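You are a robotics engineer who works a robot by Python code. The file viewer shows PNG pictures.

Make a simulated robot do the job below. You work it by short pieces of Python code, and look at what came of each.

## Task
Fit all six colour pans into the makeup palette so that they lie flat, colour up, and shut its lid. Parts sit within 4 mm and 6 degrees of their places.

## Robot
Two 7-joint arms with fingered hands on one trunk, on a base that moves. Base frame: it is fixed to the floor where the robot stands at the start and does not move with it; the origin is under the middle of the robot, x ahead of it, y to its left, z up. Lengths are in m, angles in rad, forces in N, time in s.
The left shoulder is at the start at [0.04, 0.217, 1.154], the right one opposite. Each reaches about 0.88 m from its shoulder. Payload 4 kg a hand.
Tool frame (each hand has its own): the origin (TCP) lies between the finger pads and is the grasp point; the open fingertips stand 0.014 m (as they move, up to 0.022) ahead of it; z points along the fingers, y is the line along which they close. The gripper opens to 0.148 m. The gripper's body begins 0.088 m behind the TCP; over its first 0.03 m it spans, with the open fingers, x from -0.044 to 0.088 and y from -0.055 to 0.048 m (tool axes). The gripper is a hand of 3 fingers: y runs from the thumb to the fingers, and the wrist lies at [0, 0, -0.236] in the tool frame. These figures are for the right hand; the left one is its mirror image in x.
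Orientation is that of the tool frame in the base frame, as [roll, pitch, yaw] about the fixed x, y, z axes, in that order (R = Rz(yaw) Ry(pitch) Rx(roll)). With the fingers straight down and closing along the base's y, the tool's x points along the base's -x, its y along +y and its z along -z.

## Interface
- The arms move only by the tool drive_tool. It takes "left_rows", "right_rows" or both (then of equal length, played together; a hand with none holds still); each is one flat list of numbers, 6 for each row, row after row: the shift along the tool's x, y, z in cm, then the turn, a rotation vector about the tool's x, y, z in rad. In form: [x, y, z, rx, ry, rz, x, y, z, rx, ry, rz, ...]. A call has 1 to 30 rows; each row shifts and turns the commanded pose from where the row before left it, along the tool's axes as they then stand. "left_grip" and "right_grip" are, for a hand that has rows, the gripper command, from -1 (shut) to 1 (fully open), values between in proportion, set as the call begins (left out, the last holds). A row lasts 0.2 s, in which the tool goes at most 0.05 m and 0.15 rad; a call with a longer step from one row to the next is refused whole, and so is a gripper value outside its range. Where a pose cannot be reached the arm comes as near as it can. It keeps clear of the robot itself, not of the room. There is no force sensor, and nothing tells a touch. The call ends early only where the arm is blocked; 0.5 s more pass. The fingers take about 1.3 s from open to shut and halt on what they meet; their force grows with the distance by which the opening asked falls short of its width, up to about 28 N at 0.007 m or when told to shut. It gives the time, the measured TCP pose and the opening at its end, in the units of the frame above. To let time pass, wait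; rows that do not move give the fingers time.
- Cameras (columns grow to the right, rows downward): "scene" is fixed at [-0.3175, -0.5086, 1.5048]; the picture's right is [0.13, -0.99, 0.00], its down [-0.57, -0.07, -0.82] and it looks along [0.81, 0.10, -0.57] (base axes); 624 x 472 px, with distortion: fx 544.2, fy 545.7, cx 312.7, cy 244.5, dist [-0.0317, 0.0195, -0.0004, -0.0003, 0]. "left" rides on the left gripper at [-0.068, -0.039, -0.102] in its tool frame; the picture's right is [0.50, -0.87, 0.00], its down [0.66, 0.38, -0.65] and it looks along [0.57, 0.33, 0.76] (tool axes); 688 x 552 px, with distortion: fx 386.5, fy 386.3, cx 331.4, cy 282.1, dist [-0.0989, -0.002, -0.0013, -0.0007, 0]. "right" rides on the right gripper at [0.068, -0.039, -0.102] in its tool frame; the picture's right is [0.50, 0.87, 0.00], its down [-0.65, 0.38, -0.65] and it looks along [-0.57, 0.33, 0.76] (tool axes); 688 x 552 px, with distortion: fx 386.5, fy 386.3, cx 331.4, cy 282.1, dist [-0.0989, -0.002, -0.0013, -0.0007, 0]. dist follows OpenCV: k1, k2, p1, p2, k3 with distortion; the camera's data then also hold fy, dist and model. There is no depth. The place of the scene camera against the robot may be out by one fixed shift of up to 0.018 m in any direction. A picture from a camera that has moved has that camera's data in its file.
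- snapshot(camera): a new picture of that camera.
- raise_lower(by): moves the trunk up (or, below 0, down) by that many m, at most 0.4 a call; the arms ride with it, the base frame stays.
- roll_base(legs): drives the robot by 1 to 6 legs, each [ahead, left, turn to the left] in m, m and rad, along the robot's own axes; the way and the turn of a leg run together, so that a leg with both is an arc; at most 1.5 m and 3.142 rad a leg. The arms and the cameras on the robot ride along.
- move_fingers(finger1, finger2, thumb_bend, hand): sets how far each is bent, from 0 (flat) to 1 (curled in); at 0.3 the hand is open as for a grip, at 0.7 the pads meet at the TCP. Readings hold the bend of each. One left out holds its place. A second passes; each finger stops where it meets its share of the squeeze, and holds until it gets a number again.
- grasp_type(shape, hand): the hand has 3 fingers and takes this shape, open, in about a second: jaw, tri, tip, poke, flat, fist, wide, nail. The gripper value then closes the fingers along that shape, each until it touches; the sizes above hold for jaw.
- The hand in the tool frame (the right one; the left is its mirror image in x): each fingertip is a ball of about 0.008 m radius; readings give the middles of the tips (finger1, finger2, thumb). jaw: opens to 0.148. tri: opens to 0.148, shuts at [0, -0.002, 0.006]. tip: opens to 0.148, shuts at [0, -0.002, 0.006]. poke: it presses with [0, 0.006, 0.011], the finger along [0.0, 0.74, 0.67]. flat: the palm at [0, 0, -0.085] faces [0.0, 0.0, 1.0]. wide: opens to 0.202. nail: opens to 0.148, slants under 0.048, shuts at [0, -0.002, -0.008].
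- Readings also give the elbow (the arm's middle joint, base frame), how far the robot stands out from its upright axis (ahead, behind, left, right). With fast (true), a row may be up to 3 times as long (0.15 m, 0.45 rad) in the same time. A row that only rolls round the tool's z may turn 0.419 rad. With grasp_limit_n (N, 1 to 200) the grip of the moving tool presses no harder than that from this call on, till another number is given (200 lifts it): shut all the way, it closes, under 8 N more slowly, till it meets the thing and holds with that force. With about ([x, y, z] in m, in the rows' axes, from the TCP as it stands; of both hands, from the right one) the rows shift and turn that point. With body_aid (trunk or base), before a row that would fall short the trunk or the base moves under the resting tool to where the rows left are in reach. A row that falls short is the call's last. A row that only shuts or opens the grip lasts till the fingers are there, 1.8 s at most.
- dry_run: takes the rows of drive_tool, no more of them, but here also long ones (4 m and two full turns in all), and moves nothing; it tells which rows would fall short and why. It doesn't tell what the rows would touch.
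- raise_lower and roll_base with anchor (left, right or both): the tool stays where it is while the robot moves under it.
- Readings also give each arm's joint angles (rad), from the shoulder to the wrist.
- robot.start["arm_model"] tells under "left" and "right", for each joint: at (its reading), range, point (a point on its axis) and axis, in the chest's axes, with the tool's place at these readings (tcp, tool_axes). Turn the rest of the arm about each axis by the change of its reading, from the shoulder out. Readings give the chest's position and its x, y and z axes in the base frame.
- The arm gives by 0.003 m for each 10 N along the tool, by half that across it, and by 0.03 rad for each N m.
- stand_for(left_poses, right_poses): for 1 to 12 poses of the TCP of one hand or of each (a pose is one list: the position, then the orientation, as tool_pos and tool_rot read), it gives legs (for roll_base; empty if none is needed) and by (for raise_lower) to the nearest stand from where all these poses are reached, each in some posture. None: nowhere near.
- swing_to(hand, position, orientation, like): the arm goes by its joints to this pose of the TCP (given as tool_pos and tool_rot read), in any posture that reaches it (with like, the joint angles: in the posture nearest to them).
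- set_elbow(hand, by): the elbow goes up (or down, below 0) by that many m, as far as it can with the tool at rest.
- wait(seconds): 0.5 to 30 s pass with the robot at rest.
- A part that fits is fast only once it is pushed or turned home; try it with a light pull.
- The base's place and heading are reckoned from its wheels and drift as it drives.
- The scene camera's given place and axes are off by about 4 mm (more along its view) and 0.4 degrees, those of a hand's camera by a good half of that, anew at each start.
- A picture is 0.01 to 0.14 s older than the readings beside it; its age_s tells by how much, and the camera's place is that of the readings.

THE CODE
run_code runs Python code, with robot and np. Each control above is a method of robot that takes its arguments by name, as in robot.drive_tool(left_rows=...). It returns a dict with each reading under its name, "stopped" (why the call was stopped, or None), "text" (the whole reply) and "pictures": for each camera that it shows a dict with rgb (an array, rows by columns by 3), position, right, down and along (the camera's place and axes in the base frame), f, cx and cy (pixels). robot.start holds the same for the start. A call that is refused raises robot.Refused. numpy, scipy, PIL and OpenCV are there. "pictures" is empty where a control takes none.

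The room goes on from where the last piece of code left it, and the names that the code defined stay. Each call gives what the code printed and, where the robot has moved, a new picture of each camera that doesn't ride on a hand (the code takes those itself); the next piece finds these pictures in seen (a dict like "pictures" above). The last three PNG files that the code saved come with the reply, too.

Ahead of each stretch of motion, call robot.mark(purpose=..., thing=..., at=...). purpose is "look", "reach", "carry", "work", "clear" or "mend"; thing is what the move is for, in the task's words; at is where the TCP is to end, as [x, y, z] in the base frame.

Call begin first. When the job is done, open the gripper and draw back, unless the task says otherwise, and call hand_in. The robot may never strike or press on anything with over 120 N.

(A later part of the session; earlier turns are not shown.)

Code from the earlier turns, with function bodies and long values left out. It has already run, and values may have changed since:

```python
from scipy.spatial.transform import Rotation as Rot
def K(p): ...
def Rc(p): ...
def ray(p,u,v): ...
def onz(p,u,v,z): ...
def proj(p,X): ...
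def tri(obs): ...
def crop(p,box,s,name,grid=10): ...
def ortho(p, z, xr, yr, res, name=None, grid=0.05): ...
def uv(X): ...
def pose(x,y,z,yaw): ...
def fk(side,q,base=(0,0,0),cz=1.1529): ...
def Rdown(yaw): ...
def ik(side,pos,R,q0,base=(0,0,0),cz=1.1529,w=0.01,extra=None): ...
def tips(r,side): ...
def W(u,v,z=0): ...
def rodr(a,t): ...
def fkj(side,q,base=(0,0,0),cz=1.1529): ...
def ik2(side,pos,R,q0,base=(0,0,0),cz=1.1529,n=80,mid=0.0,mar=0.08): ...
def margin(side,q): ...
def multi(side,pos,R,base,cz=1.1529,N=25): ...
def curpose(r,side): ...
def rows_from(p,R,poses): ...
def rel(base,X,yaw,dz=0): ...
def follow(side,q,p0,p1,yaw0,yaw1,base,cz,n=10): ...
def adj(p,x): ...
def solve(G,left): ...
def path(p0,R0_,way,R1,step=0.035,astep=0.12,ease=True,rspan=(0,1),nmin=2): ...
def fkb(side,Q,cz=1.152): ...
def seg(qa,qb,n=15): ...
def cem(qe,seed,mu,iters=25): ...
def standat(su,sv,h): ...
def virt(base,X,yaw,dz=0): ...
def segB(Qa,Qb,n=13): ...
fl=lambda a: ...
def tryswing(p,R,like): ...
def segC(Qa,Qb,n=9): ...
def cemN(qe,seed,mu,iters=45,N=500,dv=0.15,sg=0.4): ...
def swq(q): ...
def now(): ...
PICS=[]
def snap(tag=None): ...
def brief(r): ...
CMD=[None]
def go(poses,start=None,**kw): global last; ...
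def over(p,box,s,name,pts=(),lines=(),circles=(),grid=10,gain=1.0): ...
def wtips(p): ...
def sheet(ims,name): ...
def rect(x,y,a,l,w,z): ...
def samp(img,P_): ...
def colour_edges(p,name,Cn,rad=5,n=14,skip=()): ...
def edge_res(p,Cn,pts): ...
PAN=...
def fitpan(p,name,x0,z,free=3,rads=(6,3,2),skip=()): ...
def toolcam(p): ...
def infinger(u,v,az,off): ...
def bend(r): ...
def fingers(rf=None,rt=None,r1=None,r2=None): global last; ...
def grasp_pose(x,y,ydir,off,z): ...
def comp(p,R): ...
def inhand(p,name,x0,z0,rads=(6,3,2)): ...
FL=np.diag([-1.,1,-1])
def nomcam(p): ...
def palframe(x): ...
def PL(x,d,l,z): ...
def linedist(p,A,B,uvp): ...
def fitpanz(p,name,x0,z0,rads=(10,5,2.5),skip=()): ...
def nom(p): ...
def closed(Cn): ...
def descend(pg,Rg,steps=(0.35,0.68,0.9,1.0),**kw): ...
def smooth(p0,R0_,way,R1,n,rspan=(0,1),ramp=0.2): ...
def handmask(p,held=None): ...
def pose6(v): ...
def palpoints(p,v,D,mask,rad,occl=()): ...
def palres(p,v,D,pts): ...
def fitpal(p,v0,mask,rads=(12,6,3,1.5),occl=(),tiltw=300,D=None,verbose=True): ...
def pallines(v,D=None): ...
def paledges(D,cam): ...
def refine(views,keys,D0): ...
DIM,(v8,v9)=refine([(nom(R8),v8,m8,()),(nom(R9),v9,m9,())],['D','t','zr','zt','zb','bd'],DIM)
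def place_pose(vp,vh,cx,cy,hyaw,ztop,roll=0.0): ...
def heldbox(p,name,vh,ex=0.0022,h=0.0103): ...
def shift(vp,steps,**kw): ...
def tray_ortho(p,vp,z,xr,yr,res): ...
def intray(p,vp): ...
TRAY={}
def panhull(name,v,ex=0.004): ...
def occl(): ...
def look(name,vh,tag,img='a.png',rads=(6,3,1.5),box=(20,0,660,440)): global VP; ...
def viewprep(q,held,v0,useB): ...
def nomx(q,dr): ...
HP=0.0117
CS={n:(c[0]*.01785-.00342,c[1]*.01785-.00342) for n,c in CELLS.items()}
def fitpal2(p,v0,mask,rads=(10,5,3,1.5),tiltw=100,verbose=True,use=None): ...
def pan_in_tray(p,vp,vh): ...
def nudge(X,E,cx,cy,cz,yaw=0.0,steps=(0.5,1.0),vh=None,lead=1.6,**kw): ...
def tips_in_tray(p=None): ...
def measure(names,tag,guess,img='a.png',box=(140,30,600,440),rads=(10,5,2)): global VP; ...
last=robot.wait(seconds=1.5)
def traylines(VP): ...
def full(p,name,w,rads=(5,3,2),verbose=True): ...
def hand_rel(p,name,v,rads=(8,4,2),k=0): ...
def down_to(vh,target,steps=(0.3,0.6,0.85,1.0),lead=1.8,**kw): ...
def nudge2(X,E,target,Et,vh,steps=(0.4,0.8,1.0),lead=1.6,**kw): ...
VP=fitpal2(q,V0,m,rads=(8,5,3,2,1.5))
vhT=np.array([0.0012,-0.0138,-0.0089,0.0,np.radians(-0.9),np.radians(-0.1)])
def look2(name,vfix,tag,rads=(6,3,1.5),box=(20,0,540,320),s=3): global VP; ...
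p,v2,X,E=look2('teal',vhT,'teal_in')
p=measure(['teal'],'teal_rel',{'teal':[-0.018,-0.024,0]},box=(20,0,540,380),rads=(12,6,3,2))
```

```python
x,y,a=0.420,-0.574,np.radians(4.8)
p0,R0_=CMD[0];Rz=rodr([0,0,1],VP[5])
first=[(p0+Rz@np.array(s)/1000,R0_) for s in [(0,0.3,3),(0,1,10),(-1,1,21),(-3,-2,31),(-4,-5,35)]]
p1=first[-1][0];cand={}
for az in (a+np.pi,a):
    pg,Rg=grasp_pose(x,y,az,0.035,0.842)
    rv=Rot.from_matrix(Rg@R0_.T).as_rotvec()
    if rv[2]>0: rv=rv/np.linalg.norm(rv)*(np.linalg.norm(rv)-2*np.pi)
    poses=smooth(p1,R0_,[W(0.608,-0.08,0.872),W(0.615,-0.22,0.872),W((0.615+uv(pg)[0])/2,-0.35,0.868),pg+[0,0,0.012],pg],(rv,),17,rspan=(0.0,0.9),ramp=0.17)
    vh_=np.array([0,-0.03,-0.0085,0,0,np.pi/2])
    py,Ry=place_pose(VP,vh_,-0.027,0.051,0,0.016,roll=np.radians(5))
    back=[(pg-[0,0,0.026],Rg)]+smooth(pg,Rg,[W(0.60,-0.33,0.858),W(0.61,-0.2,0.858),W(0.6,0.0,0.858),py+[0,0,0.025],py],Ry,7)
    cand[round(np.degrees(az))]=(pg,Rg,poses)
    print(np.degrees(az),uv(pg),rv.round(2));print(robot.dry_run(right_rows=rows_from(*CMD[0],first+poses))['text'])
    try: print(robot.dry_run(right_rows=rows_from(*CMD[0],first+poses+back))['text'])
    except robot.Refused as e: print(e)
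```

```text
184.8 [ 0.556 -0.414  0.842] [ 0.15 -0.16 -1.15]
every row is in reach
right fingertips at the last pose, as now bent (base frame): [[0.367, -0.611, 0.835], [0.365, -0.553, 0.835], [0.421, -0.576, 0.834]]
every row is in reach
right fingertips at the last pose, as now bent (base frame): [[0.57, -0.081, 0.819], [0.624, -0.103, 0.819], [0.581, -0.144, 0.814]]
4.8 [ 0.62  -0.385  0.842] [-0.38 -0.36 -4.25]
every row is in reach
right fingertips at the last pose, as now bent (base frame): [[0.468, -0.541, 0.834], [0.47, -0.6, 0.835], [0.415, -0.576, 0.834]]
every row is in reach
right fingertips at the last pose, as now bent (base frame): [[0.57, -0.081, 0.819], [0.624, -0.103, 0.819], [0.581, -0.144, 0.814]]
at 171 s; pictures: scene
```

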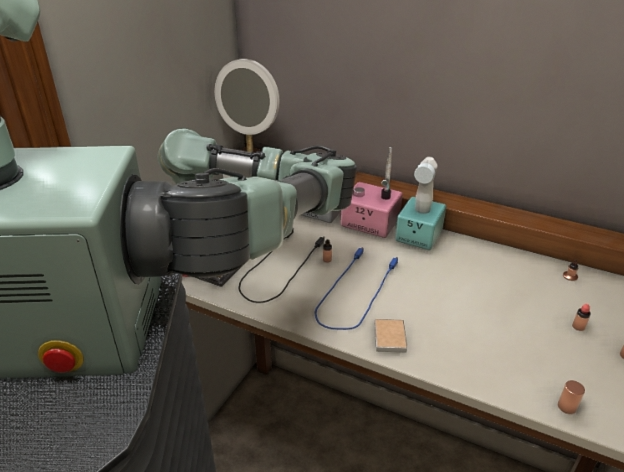

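```python
pg,Rg,poses=cand[185]
robot.mark(purpose='clear',thing='teal colour pan',at=[float(c) for c in p1])
go(first,grasp_limit_n=200)
p=measure(['teal','yellow'],'teal_done',{'teal':TRAY['teal'][:3],'yellow':TRAY['yellow'][:3]},img='b.png',box=(40,0,540,380))
for n in TRAY: full(p,n,TRAY[n])
robot.mark(purpose='reach',thing='peach colour pan',at=[float(c) for c in pg])
fingers(rf=0.0205,rt=0.083)
go(poses)
p=snap('peach_hover')
v=fitpanz(nom(p),'peach',[x,y,a],0.809,rads=(14,8,4,2))
over(nom(p),(40,20,600,460),2,'a.png',lines=[closed(rect(*v[:3],*CS['peach'],v[3]))],grid=20)
```

```text
t 172.9 pos [0.5664, -0.2178, 0.8637] rot [2.934, -0.018, -0.328] gap 0.0479 stopped None
  bend [0.54, 0.54, 0.55] tips [[0.032, 0.018, 0.0063], [-0.0316, 0.0179, 0.0054], [0.0, -0.0339, 0.0053]] q [1.321, 0.576, -1.431, 1.998, 2.313, -2.361, -1.92] chest z 1.1537
  err mm [-5.3 -2.7 -4.7] rot [-0.0036  0.0043  0.0075]
palette [ 597.  -191.7  802.8] [ -0.63  -0.4  -18.93] {'frontf': (17, -0.17), 'fronto': (6, -0.27), 'frontt': (16, -0.36), 'leftf': (23, -0.29), 'lefto': (25, 0.02), 'leftt': (23, 0.65), 'righto': (10, -1.49)} {'brown': (49, 0.81), 'pink': (87, 0.5), 'purple': (64, 0.5)}
teal xy [-17.5 -26.1] yaw 1.04 top 10.8 [23, 26, 20, 17] 0.11
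   flat fit [-17.13 -25.79] 1.07 0.21
yellow xy [-44.4 -33.8] yaw 90.35 top 12.5 [20, 0, 20, 8] 0.04
   flat fit [-44.91 -34.25] 90.39 0.06
brown in tray [25.92 35.88 11.6 ] tilt x,y / yaw [ 0.67  0.68 -0.38] [17, 0, 4, 28] 0.04 corner z [11.6 11.  11.6 12.2]
pink in tray [ 18.67 -16.68  11.88] tilt x,y / yaw [ 1.05  0.3  89.58] [25, 26, 28, 28] 0.04 corner z [11.3 12.2 12.4 11.5]
purple in tray [ -0.84 -54.12  11.17] tilt x,y / yaw [ 0.5  -0.04 -0.16] [28, 11, 28, 9] 0.04 corner z [11.1 11.1 11.3 11.2]
teal in tray [-17.49 -26.09  10.85] tilt x,y / yaw [0.49 0.48 0.93] [23, 26, 20, 17] 0.05 corner z [10.8 10.6 10.9 11.1]
yellow in tray [-44.99 -34.76  11.58] tilt x,y / yaw [ 1.67  0.66 89.32] [20, 0, 21, 8] 0.04 corner z [10.8 12.2 12.4 10.9]
t 174.3 pos [0.5664, -0.2179, 0.8638] rot [2.934, -0.018, -0.33] gap 0.0752 stopped None
  bend [0.63, 0.63, 0.33] tips [[0.0176, 0.0108, 0.0061], [-0.0183, 0.0116, 0.0061], [0.0006, -0.078, 0.0073]] q [1.321, 0.576, -1.433, 1.997, 2.313, -2.361, -1.92] chest z 1.1537
t 178.4 pos [0.3817, -0.5806, 0.8427] rot [3.133, -0.003, -1.478] gap 0.0841 stopped None
  bend [0.63, 0.63, 0.31] tips [[0.0176, 0.0108, 0.0061], [-0.0183, 0.0116, 0.0061], [0.0001, -0.0869, 0.0046]] q [0.991, 1.99, -1.532, 2.353, 1.721, -1.257, -2.295] chest z 1.1512
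  err mm [-3.4 -3.7  0.7] rot [-0.0037  0.0083  0.009 ]
peach xy [ 417.5 -572.7] yaw 4.77 top 809.8 [28, 28, 28, 28] 0.05
at 178 s; pictures: scene, b.png, a.png
```

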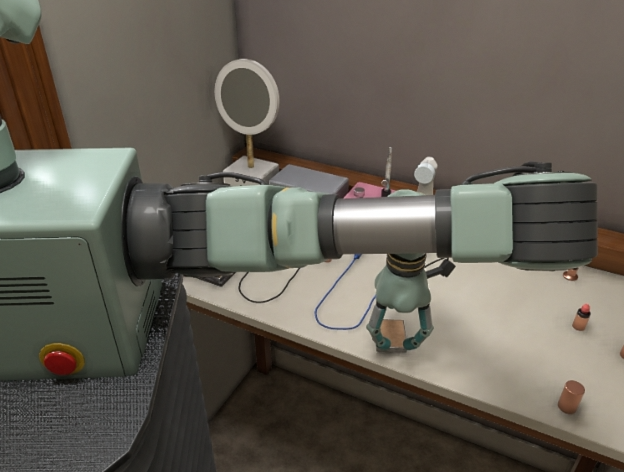

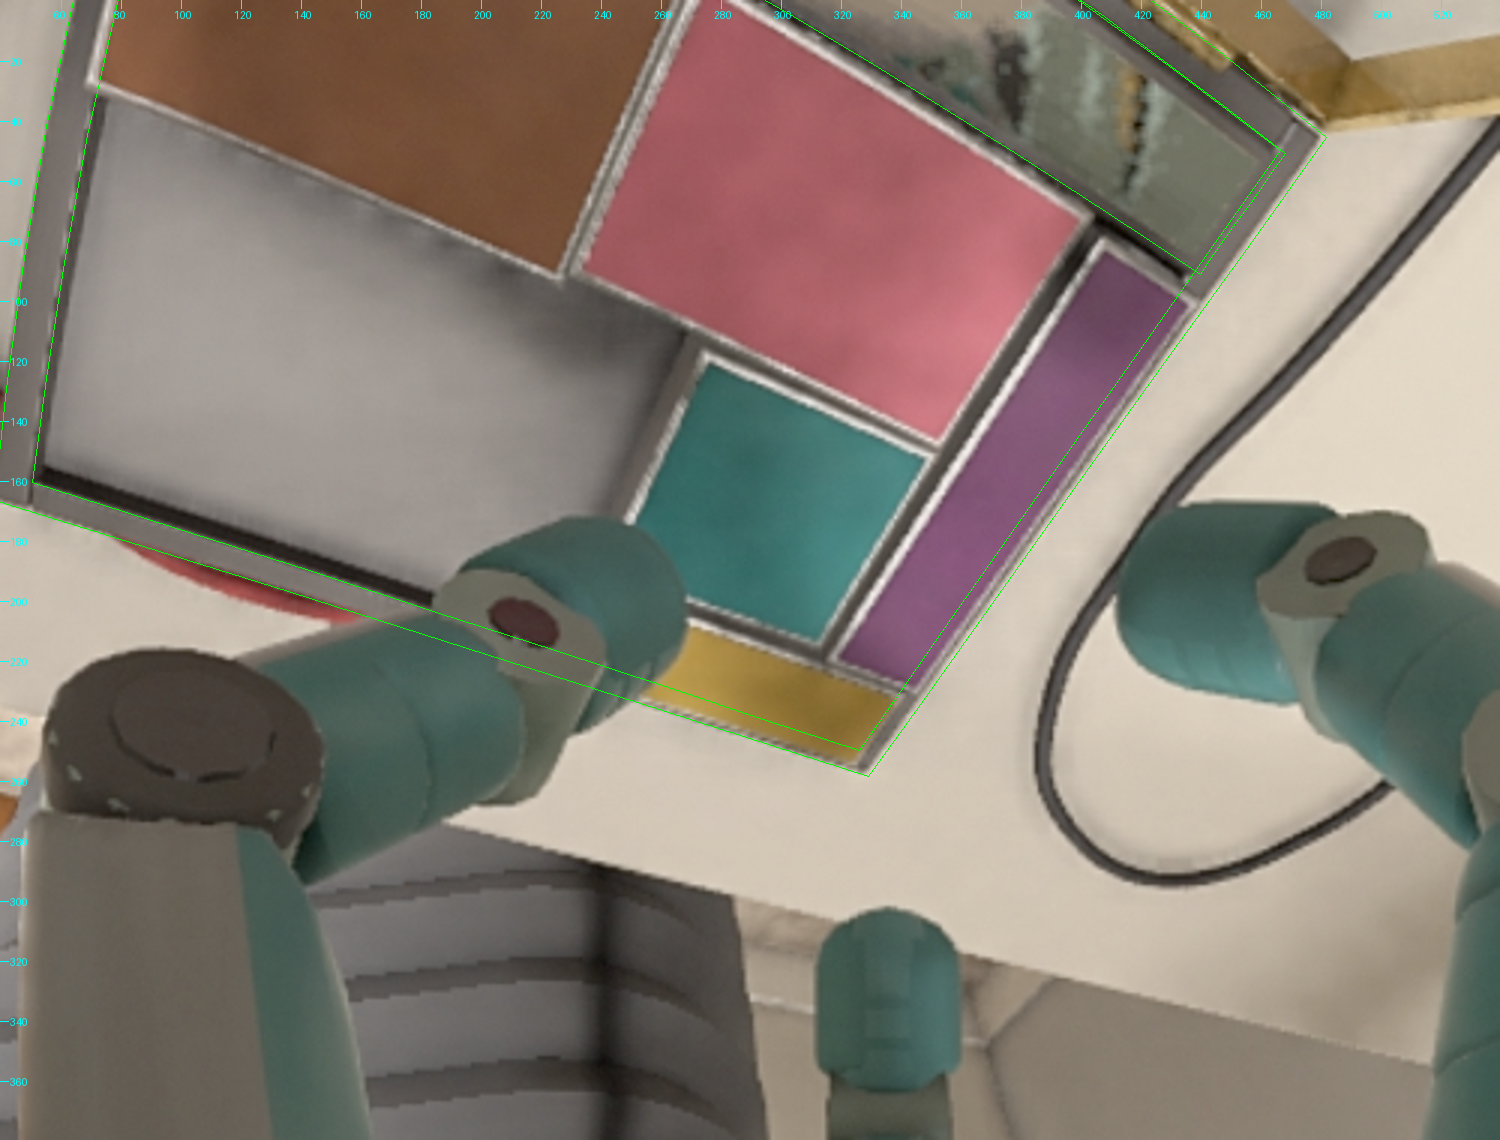

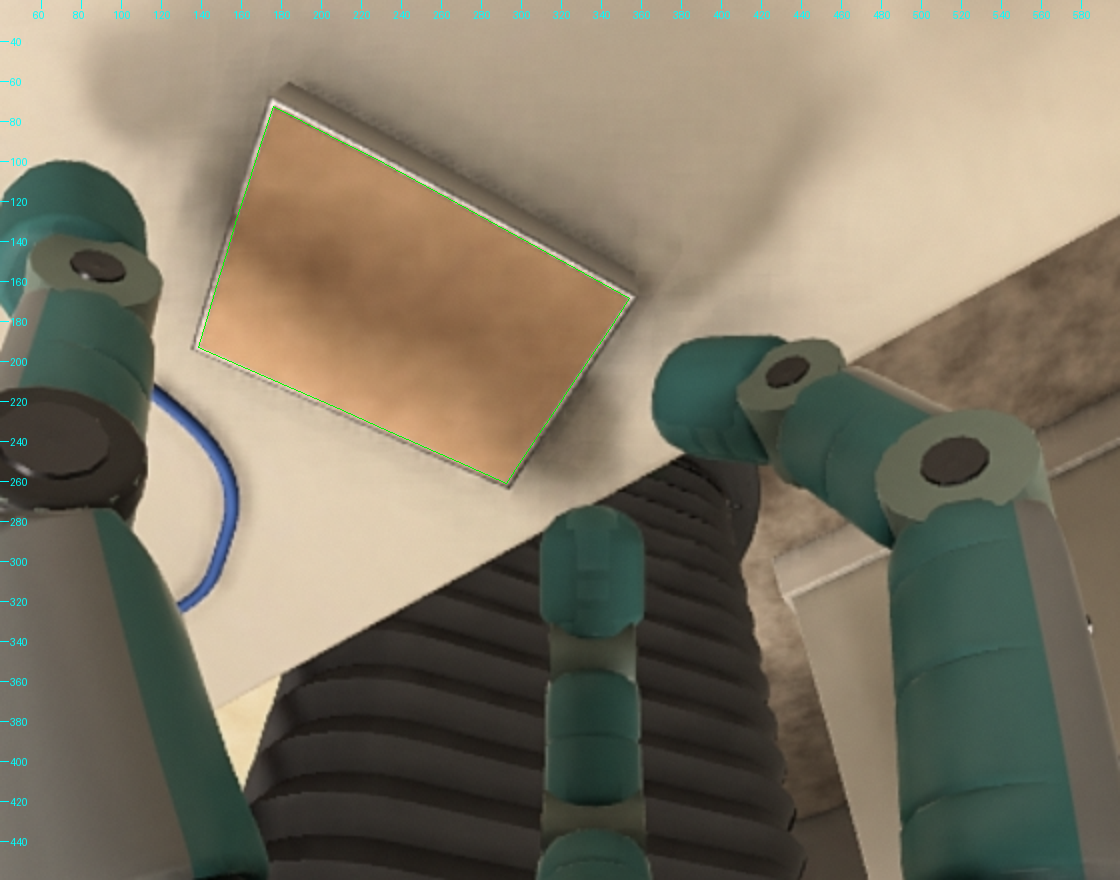

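```python
PAN['peach'][:3]=list(v[:3]);TRAY['yellow'][:3]=[-0.0450,-0.0345,np.radians(90.2)];TRAY['teal'][:3]=[-0.0173,-0.0258,np.radians(0.9)]
vh=hand_rel(p,'peach',v,k=np.pi/2)
print((p['tool'][1]@FL).T@(np.r_[v[:2],v[3]]-p['tool'][0]))
robot.mark(purpose='reach',thing='peach colour pan',at=[float(v[0])-0.0345,float(v[1])-0.003,0.817])
down_to(vh,[0,-0.0345,-0.0075],steps=(0.25,0.55,0.8,0.94,1.0),grasp_limit_n=11)
p=snap('peach_down');vh=inhand(p,'peach',[0,-0.0345,np.pi/2],-0.0073,rads=(8,4,2))
over(nom(p),(40,20,600,460),2,'a.png',lines=heldbox(p,'peach',vh),grid=20)
```

```text
peach in hand [  4.66 -36.65 -32.64] [-0.31  0.45 89.46] 112 0.05
[ 0.00463848 -0.03664101 -0.03258641]
move [  1.7   5.2 -25.1] -0.54
t 180.5 pos [0.3841, -0.575, 0.8177] rot [3.133, -0.001, -1.486] gap 0.0862 stopped None
  bend [0.63, 0.63, 0.31] tips [[0.0176, 0.0108, 0.0061], [-0.0183, 0.0116, 0.0061], [0.0007, -0.0896, 0.0042]] q [0.977, 1.934, -1.6, 2.34, 1.614, -1.196, -2.241] chest z 1.1512
  err mm [-2.7 -3.2  0.8] rot [-0.0017  0.0085  0.0104]
peach in hand [ -0.47 -34.21  -7.81] [-0.29  0.56 89.94] 112 0.05
at 180 s; pictures: scene, a.png
```

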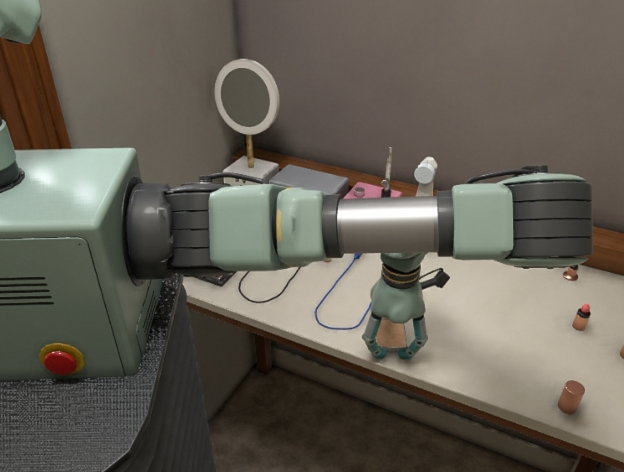

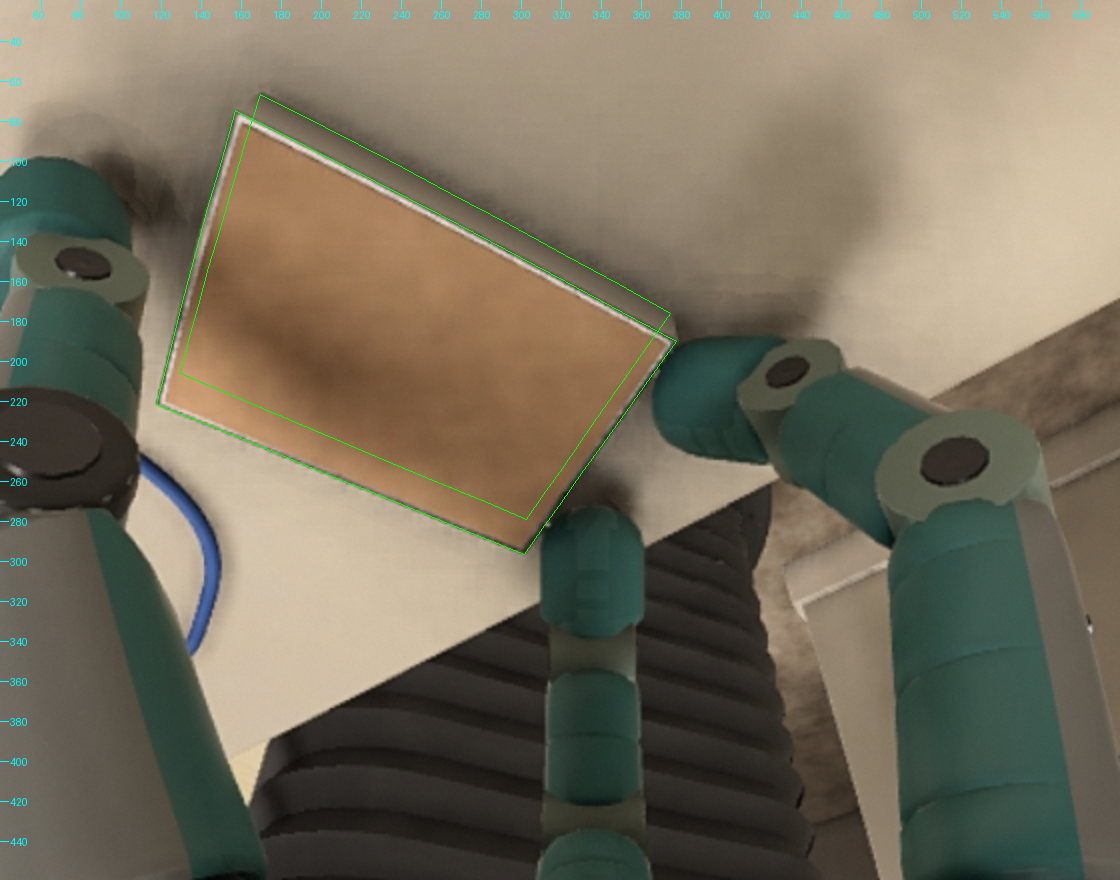

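```python
pc,Rcm=CMD[0];go([(pc-[0,0,0.0008],Rcm)])
fingers(rt=0.064)
p=snap('peach_grip');vh=inhand(p,'peach',[0,-0.030,np.pi/2],-0.008,rads=(14,8,4,2))
over(nom(p),(40,20,600,460),2,'a.png',lines=heldbox(p,'peach',vh),grid=20)
```

```text
t 181.0 pos [0.3853, -0.5725, 0.8156] rot [3.133, -0.001, -1.486] gap 0.0862 stopped None
  bend [0.63, 0.63, 0.31] tips [[0.0176, 0.0108, 0.0061], [-0.0183, 0.0116, 0.0061], [0.0007, -0.0896, 0.0042]] q [0.976, 1.929, -1.6, 2.34, 1.611, -1.196, -2.234] chest z 1.1512
  err mm [-1.5 -0.7 -0.5] rot [-0.0017  0.0085  0.0104]
t 182.5 pos [0.3852, -0.5725, 0.8155] rot [3.133, -0.001, -1.486] gap 0.0714 stopped None
  bend [0.63, 0.63, 0.39] tips [[0.0177, 0.0112, 0.0055], [-0.018, 0.0117, 0.0066], [-0.0007, -0.0733, 0.0052]] q [0.976, 1.929, -1.6, 2.34, 1.611, -1.196, -2.234] chest z 1.1512
peach in hand [ -1.87 -29.34  -6.32] [-0.28  0.88 90.32] 112 0.06
at 182 s; pictures: scene, a.png
```

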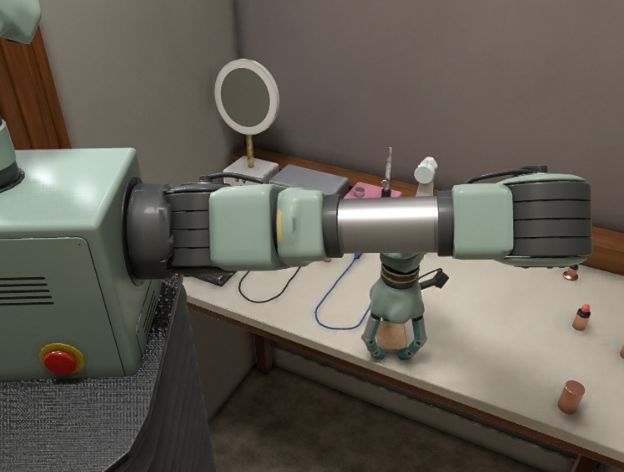

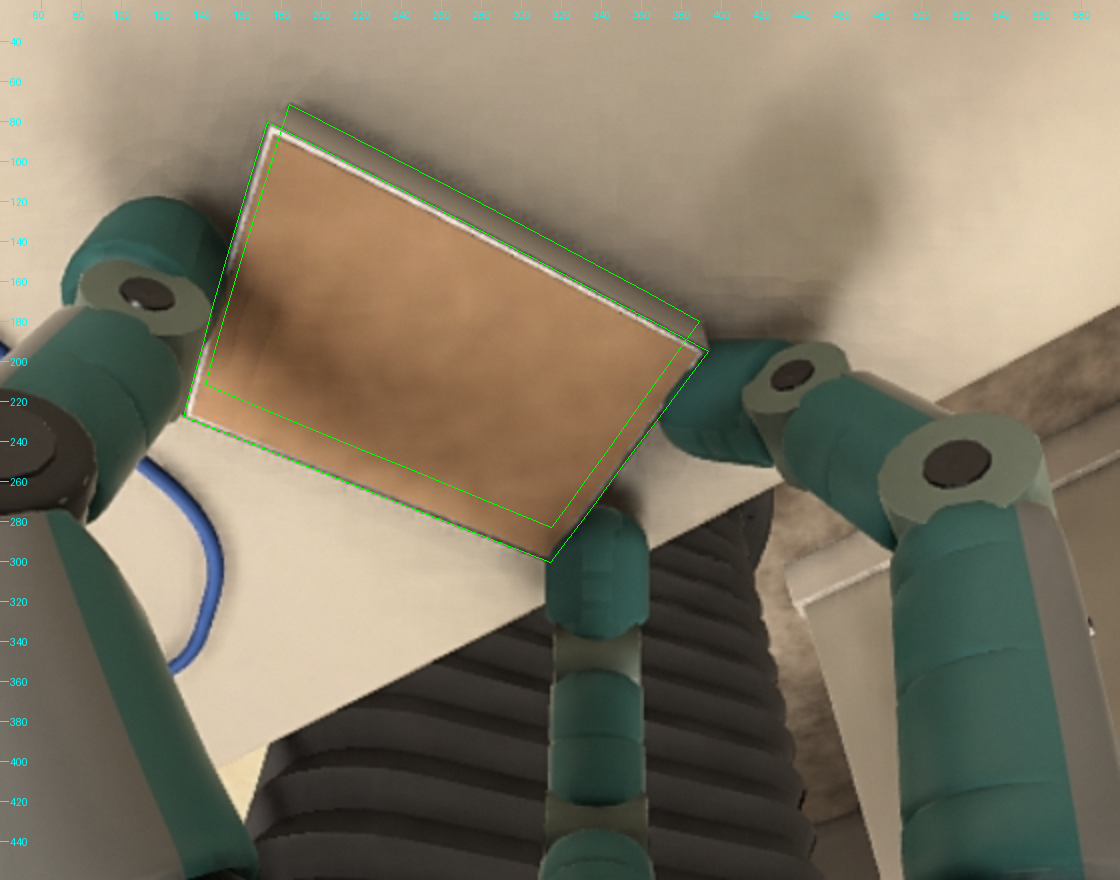

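```python
robot.mark(purpose='carry',thing='peach colour pan',at=[0.6,-0.11,0.825])
pc,Rcm=CMD[0]
go([(pc+np.array([0,0,z]),Rcm) for z in (0,0.0005,0.002,0.006,0.013,0.021,0.026)])
p=snap('peach_lift');vh=inhand(p,'peach',vh,None,rads=(12,6,3,2))
over(nom(p),(40,20,600,460),2,'a.png',lines=heldbox(p,'peach',vh),grid=20)
```

```text
t 184.4 pos [0.3852, -0.5726, 0.8417] rot [3.133, -0.001, -1.486] gap 0.0699 stopped None
  bend [0.62, 0.62, 0.4] tips [[0.0177, 0.0112, 0.0055], [-0.0182, 0.0108, 0.0066], [-0.0001, -0.071, 0.0049]] q [1.007, 1.97, -1.534, 2.365, 1.717, -1.279, -2.248] chest z 1.1524
  err mm [-1.6 -0.8 -0.4] rot [-0.0017  0.0085  0.0104]
peach in hand [ -1.87 -28.03  -6.63] [ 0.64  1.75 90.55] 112 0.1
at 184 s; pictures: scene, a.png
```

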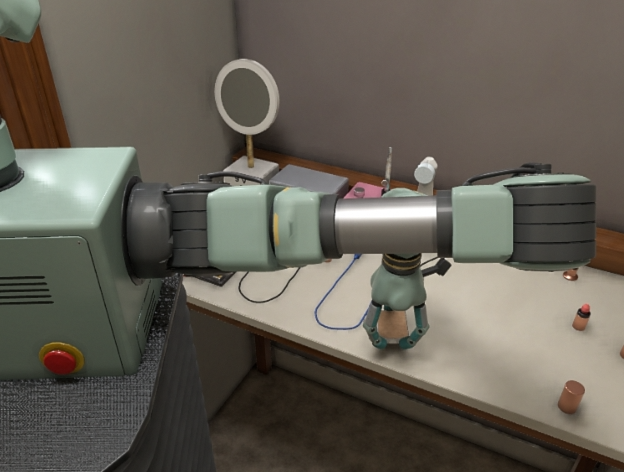

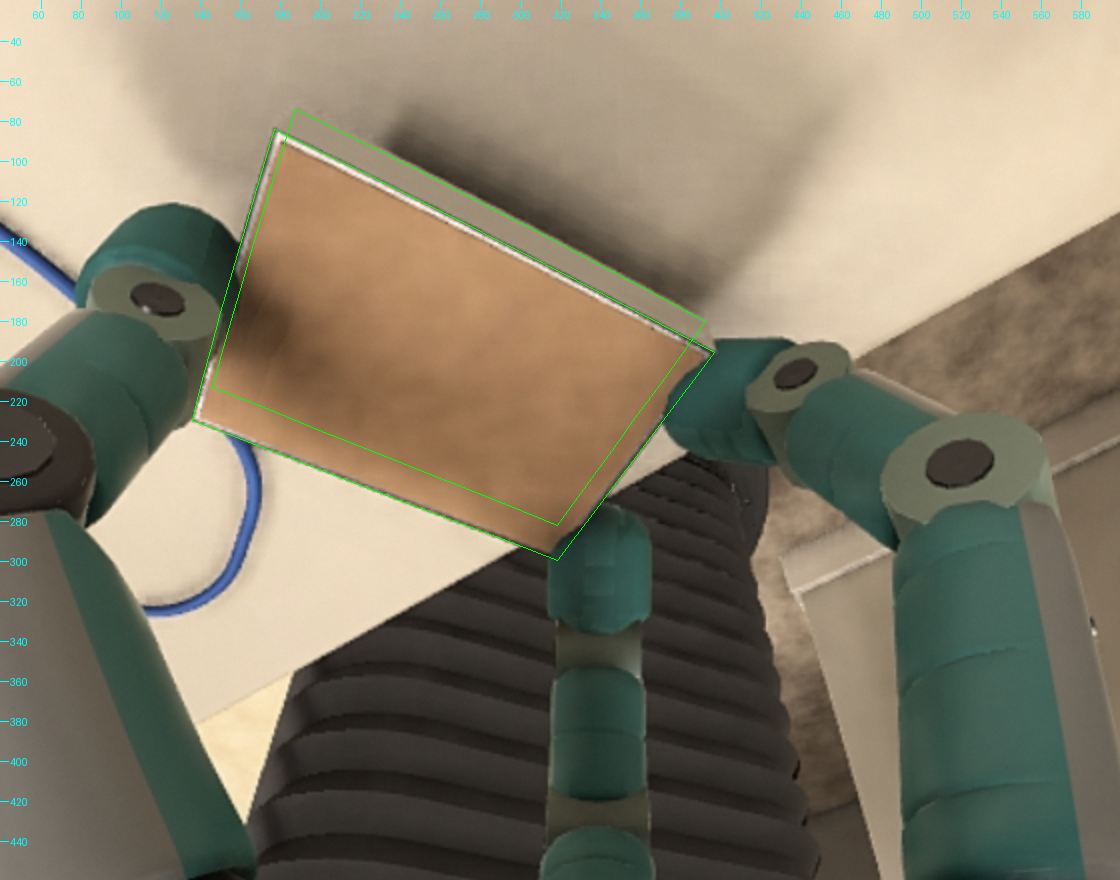

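```python
pp=[q for q in PICS if q['tag']=='pink_over'][-1]
for px in [(172,400),(240,428),(310,457),(50,343)]:
    print(px,uv(np.ravel(onz(nom(pp),px[0],px[1],0.798))).round(3))
sc=seen['scene']
for tcp,rot in [((0.5803,-0.2049,0.8411),(-3.002,-0.007,-1.937)),((0.5709,-0.2101,0.8444),(2.927,0.004,-0.33)),((0.5311,-0.2007,0.8264),(2.988,-0.004,-1.937))]:
    R=Rot.from_euler('xyz',rot).as_matrix();w=np.array(tcp)-R[:,2]*0.236
    print('wrist',uv(w).round(3),proj(sc,w).round(0),'5 cm toward wall',proj(sc,w+W(0,0.05,0)).round(0),np.linalg.norm(w-sc['position']).round(3))
print(uv(VP[:3]))
```

```text
(172, 400) [0.646 0.194 0.798]
(240, 428) [0.593 0.193 0.798]
(310, 457) [0.534 0.195 0.798]
(50, 343) [0.737 0.192 0.798]
wrist [0.583 0.004 1.075] [[199. 156.]] 5 cm toward wall [[177. 150.]] 1.019
wrist [0.609 0.044 1.075] [[191. 146.]] 5 cm toward wall [[169. 141.]] 1.06
wrist [ 0.604 -0.011  1.06 ] [[214. 160.]] 5 cm toward wall [[192. 155.]] 1.032
[0.627 0.02  0.803]
at 184 s; pictures: none, as the robot has not moved
```

```python
VP[:2]=[0.5975,-0.1885];VP[5]=np.radians(-19.1);VP[3:5]=0;VP[2]=0.8025
pg,Rg=place_pose(VP,vh,-0.0255,0.050,0,0.039,roll=np.radians(6.5))
p0,R0_=CMD[0]
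poses=smooth(p0,R0_,[W(0.595,-0.33,0.854),W(0.61,-0.2,0.856),W(0.60,-0.02,0.858),pg+[0,0,0.006],pg],Rg,30,rspan=(0.03,0.9),ramp=0.2)
print(np.array([np.r_[uv(q),uv(q-R[:,2]*0.236)[:2]] for q,R in poses]).round(3)[2::3],uv(pg))
rows=rows_from(*CMD[0],poses);print(np.linalg.norm(np.array(rows).reshape(-1,6)[:,:3],axis=1).max(),np.linalg.norm(np.array(rows).reshape(-1,6)[:,3:],axis=1).max())
print('thumb',np.array([uv(q+R@np.array([0,-0.085,0.006])) for q,R in poses]).round(3)[8:20:2])
print(robot.dry_run(right_rows=rows)['text'])
```

```text
[[ 0.565 -0.39   0.845  0.566 -0.39 ]
 [ 0.586 -0.343  0.851  0.589 -0.346]
 [ 0.6   -0.283  0.855  0.606 -0.289]
 [ 0.606 -0.221  0.856  0.613 -0.231]
 [ 0.607 -0.158  0.856  0.614 -0.172]
 [ 0.604 -0.095  0.857  0.61  -0.114]
 [ 0.602 -0.032  0.858  0.606 -0.055]
 [ 0.601  0.03   0.858  0.602  0.004]
 [ 0.602  0.082  0.857  0.602  0.055]
 [ 0.602  0.1    0.851  0.602  0.073]] [0.602 0.1   0.851]
2.0942708312276874 0.09198645148271213
thumb [[ 0.684 -0.292  0.846]
 [ 0.686 -0.265  0.846]
 [ 0.682 -0.238  0.846]
 [ 0.674 -0.209  0.845]
 [ 0.662 -0.178  0.845]
 [ 0.647 -0.146  0.844]]
every row is in reach
right fingertips at the last pose, as now bent (base frame): [[0.583, -0.091, 0.842], [0.617, -0.103, 0.841], [0.572, -0.175, 0.834]]
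at 184 s; pictures: scene
```

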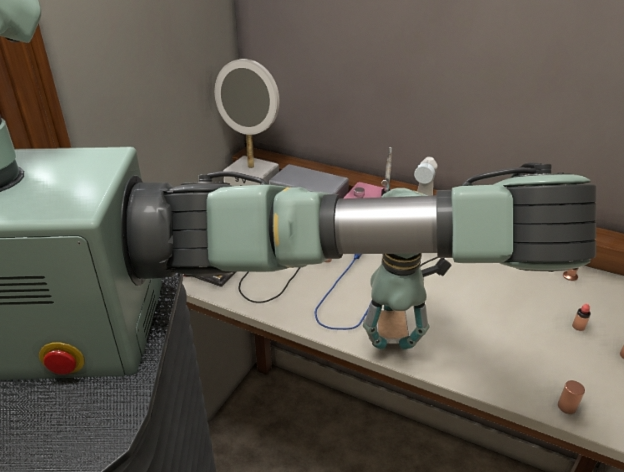

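```python
go(poses)
p=snap('peach_over');vh=inhand(p,'peach',vh,None,rads=(10,5,2))
over(nom(p),(0,0,688,552),2,'a.png',lines=pallines(VP)+traylines(VP),grid=20,gain=1.3)
print(uv(np.array(last['right_elbow'])))
```

```text
t 191.7 pos [0.5955, -0.1084, 0.8479] rot [3.035, -0.003, 2.807] gap 0.0698 stopped None
  bend [0.62, 0.62, 0.4] tips [[0.0177, 0.0112, 0.0055], [-0.0182, 0.0108, 0.0066], [-0.0001, -0.071, 0.0049]] q [1.337, 0.475, -1.489, 1.895, 1.902, -1.826, 0.916] chest z 1.1543
  err mm [-5.1 -0.4 -3.4] rot [-0.0055  0.0051  0.0085]
peach in hand [ -1.73 -28.08  -6.93] [ 0.72  1.51 90.63] 110 0.11
[ 0.664 -0.202  1.079]
at 192 s; pictures: scene, a.png
```

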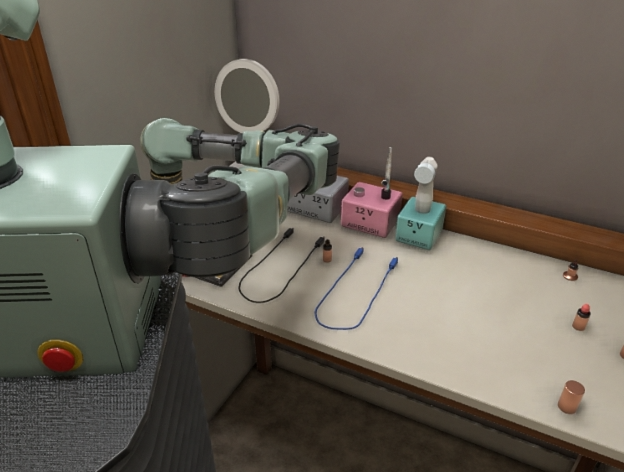

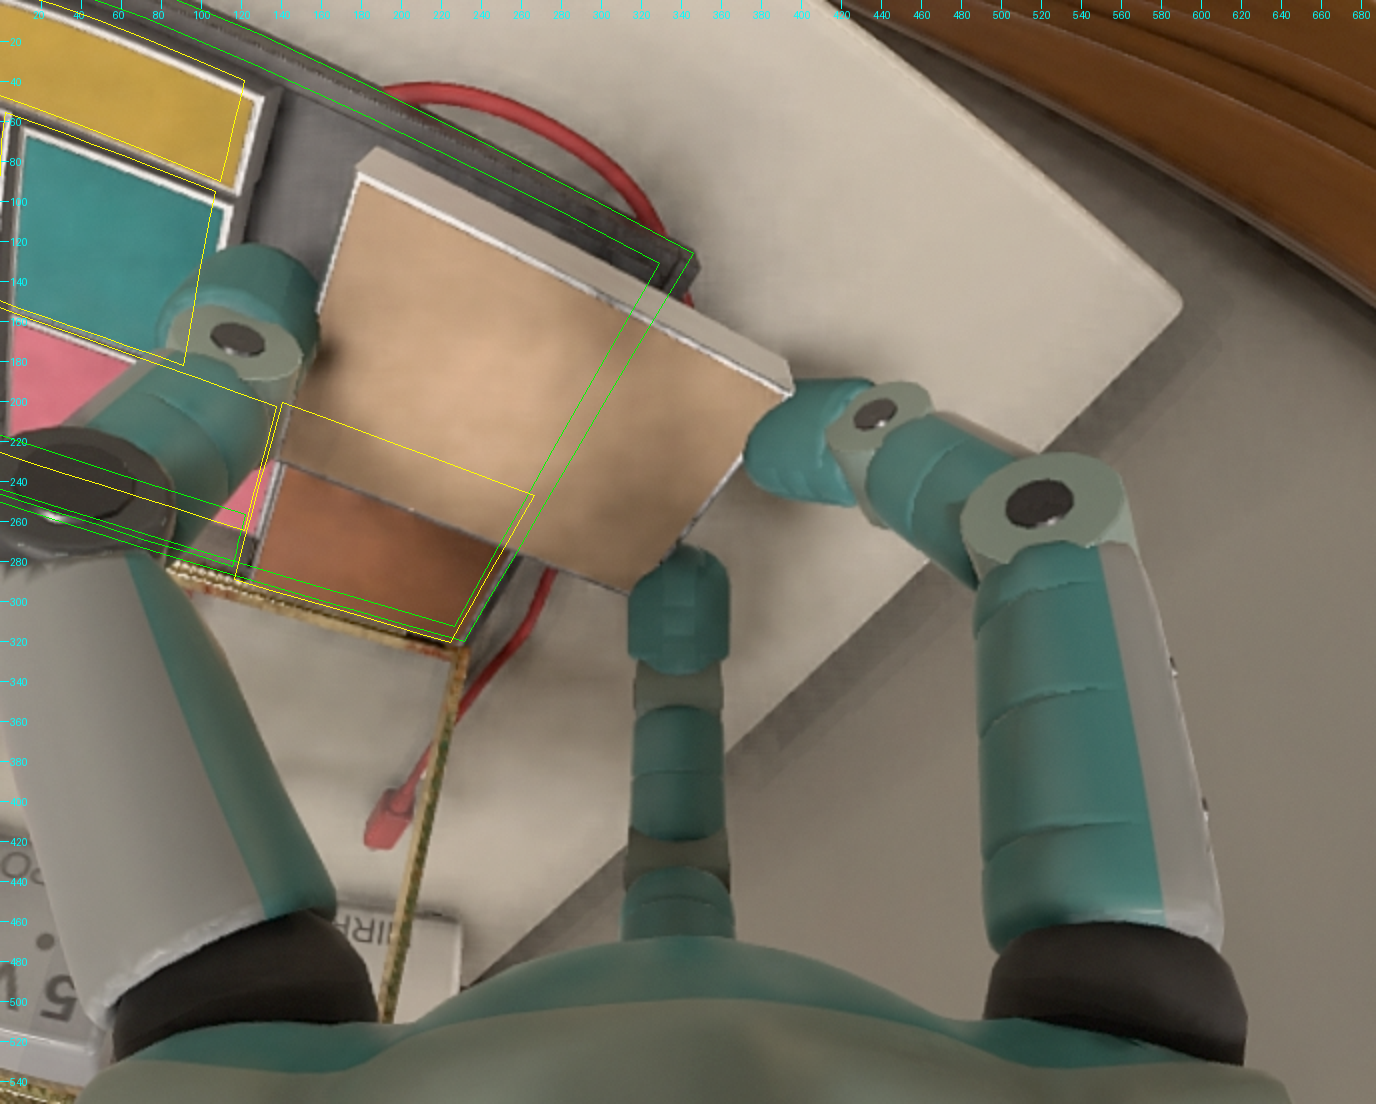

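```python
m=handmask(p,('peach',vh));q=nom(p);o,R=pose6(VP)
A=np.ravel(onz(q,131,48,VP[2]+HP));A0=o+R@np.array([TRAY['yellow'][0]-0.0083,TRAY['yellow'][1]+0.02615,HP])
B=np.ravel(onz(q,349,133,VP[2]+DIM['zr']));B0=o+R@np.array([-DIM['D']/2-DIM['t'],DIM['W']/2+DIM['t'],DIM['zr']])
print((A-A0)*1000,(B-B0)*1000)
V0=VP.copy();V0[:2]+=((A-A0)+(B-B0))[:2]/2
VP=fitpal2(q,V0,m,rads=(8,5,3,2,1.5));X,E=pan_in_tray(p,VP,vh)
over(nom(p),(0,0,420,350),3,'a.png',lines=pallines(VP)+traylines(VP),grid=20,gain=1.5)
print(tips_in_tray())
for n in ['brown','teal','yellow']: full(p,n,TRAY[n])
t,Rt=now();w=t-Rt[:,2]*0.236;print(uv(w))
over(seen['scene'],(100,80,300,220),5,'b.png',pts=[w,w+W(0,0.05,0),w+W(0,0.1,0),w+W(-0.05,0,0)],grid=20,gain=1.3)
```

```text
[2.04072626 2.53582317 0.        ] [2.39894766 1.54876148 0.        ]
palette [ 599.7 -186.1  802.3] [ -0.09   0.52 -19.2 ] {'fronto': (33, -0.13), 'lefto': (2, -0.98)} {'brown': (57, 0.2), 'pink': (25, 0.69), 'teal': (71, 0.15), 'yellow': (56, 0.25)}
held pan in tray [-31.5  44.7  35.5] [ 0.3  -4.67 90.69]
[[-47.6  83.6  41. ]
 [-11.7  83.4  40.1]
 [-29.7   1.8  32.9]]
brown in tray [25.38 36.04 11.9 ] tilt x,y / yaw [ 0.17 -0.82 -0.12] [21, 28, 18, 0] 0.08 corner z [11.5 12.2 12.3 11.6]
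teal in tray [-17.15 -25.88  11.59] tilt x,y / yaw [-0.03 -0.64  1.1 ] [28, 22, 8, 28] 0.07 corner z [11.4 11.8 11.8 11.4]
yellow in tray [-45.97 -34.    13.94] tilt x,y / yaw [-0.29  0.35 90.1 ] [20, 15, 20, 0] 0.05 corner z [14.  13.8 13.9 14.1]
[0.598 0.073 1.083]
at 192 s; pictures: a.png, b.png
```

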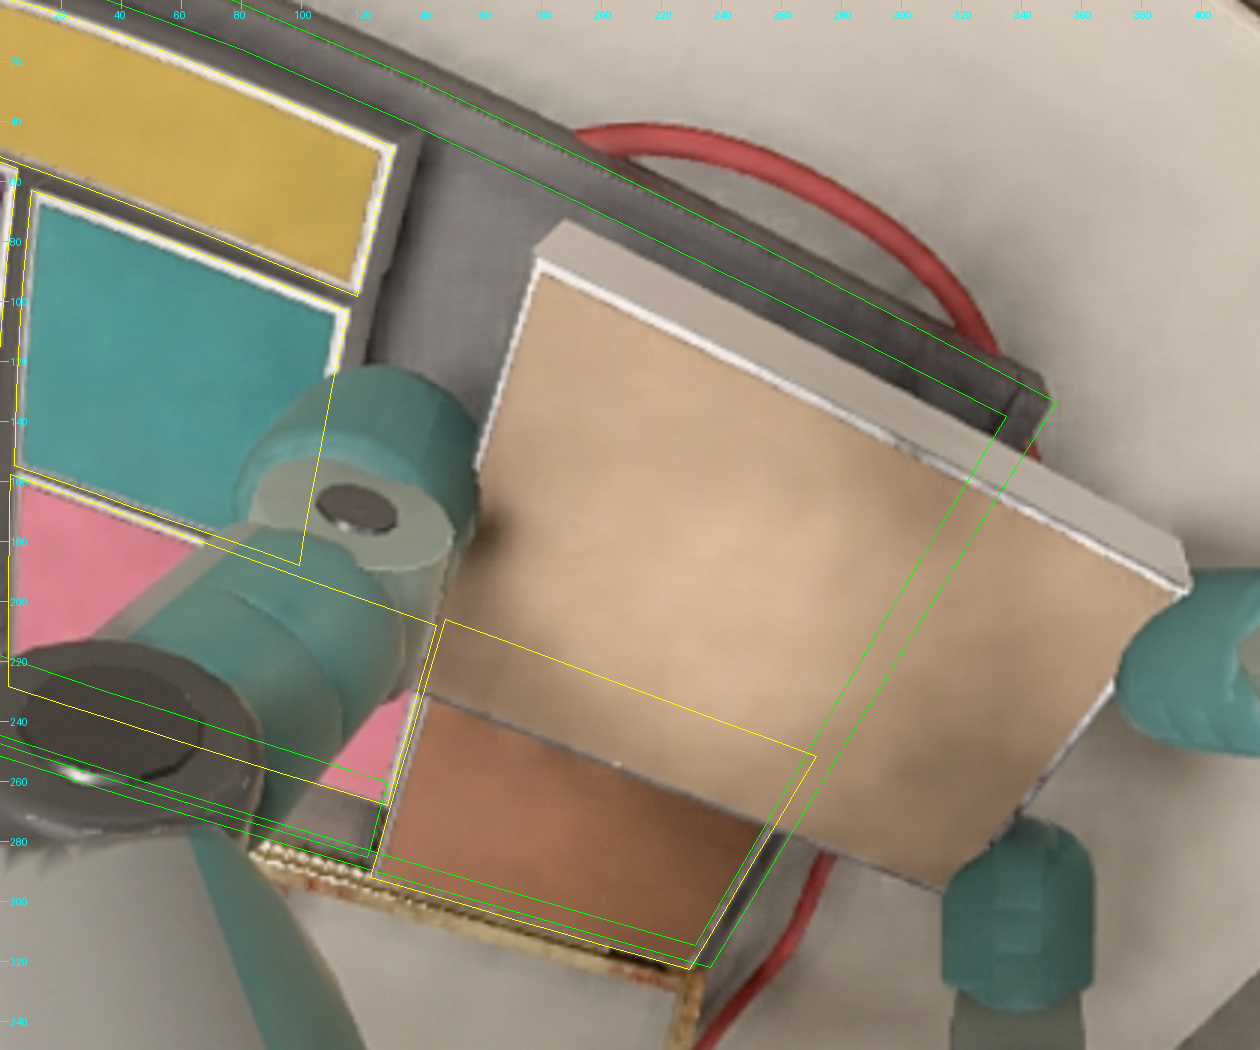

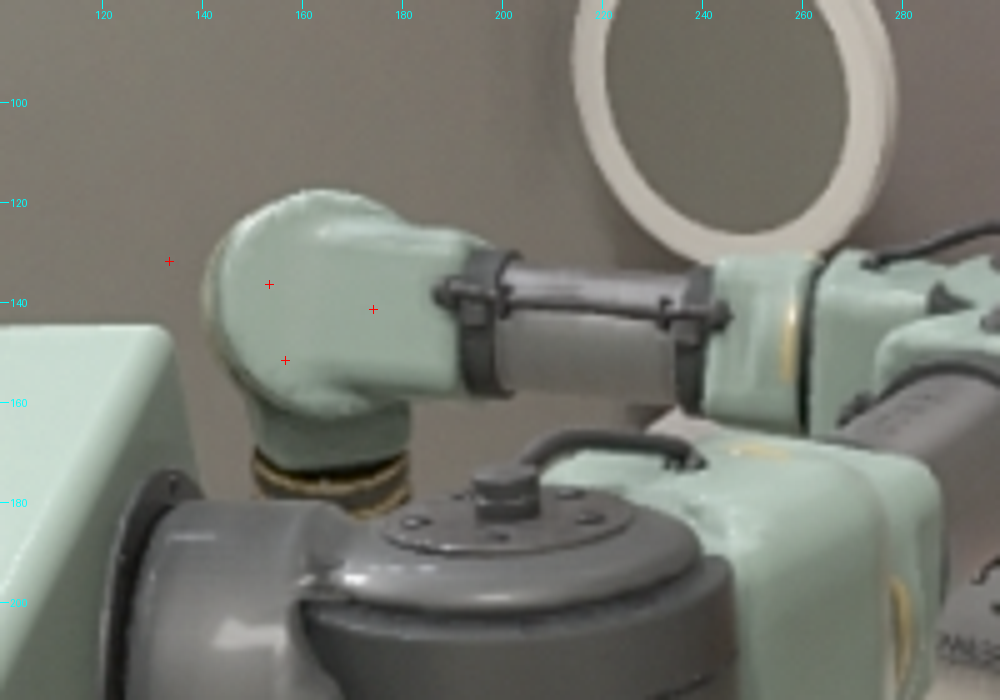

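```python
nudge2(X,E,(-28.2,50.5,28.0),(0,-4.7,90),vh)
def lookP(tag):
    global VP,vh
    p=snap(tag);vh=inhand(p,'peach',vh,None,rads=(8,4,2));m=handmask(p,('peach',vh))
    VP=fitpal2(nom(p),VP,m,rads=(8,4,2,1.5));X,E=pan_in_tray(p,VP,vh)
    over(nom(p),(0,0,420,350),3,'a.png',lines=pallines(VP)+[(heldbox(p,'peach',vh,h=0.011)[1],'red')],grid=20,gain=1.6);print(tips_in_tray())
    for n in ['brown','teal']: full(p,n,TRAY[n])
    return p,X,E
p,X,E=lookP('peach_low')
```

```text
move [ 5.   4.4 -7.5] [-0.08 -0.29 -0.71]
t 192.6 pos [0.6015, -0.105, 0.8411] rot [3.032, 0.005, 2.792] gap 0.0698 stopped None
  bend [0.62, 0.62, 0.4] tips [[0.0177, 0.0112, 0.0055], [-0.0182, 0.0108, 0.0066], [-0.0001, -0.071, 0.0049]] q [1.321, 0.464, -1.491, 1.869, 1.874, -1.815, 0.913] chest z 1.1543
  err mm [-4.4 -1.2 -2.7] rot [-0.0039  0.0017  0.0058]
peach in hand [ -1.74 -28.09  -6.89] [ 0.74  1.53 90.59] 111 0.11
palette [ 600.3 -186.1  803.4] [ -0.23   0.24 -19.24] {'fronto': (29, -0.13), 'leftf': (1, -0.99), 'lefto': (9, -0.71), 'leftt': (1, 0.46)} {'brown': (42, 0.32), 'pink': (7, 0.9), 'teal': (45, 0.18), 'yellow': (47, 0.36)}
held pan in tray [-27.8  49.7  27.9] [ 0.14 -4.98 89.84]
[[-43.3  88.8  33.6]
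 [ -7.4  88.   32.8]
 [-26.5   6.8  25. ]]
brown in tray [25.39 36.08 11.92] tilt x,y / yaw [ 0.43 -0.59 -0.06] [22, 28, 20, 0] 0.08 corner z [11.5 12.  12.4 11.9]
teal in tray [-16.92 -25.95  11.22] tilt x,y / yaw [ 0.17 -0.89  1.13] [0, 20, 25, 23] 0.05 corner z [10.9 11.4 11.5 11. ]
at 193 s; pictures: scene, a.png
```

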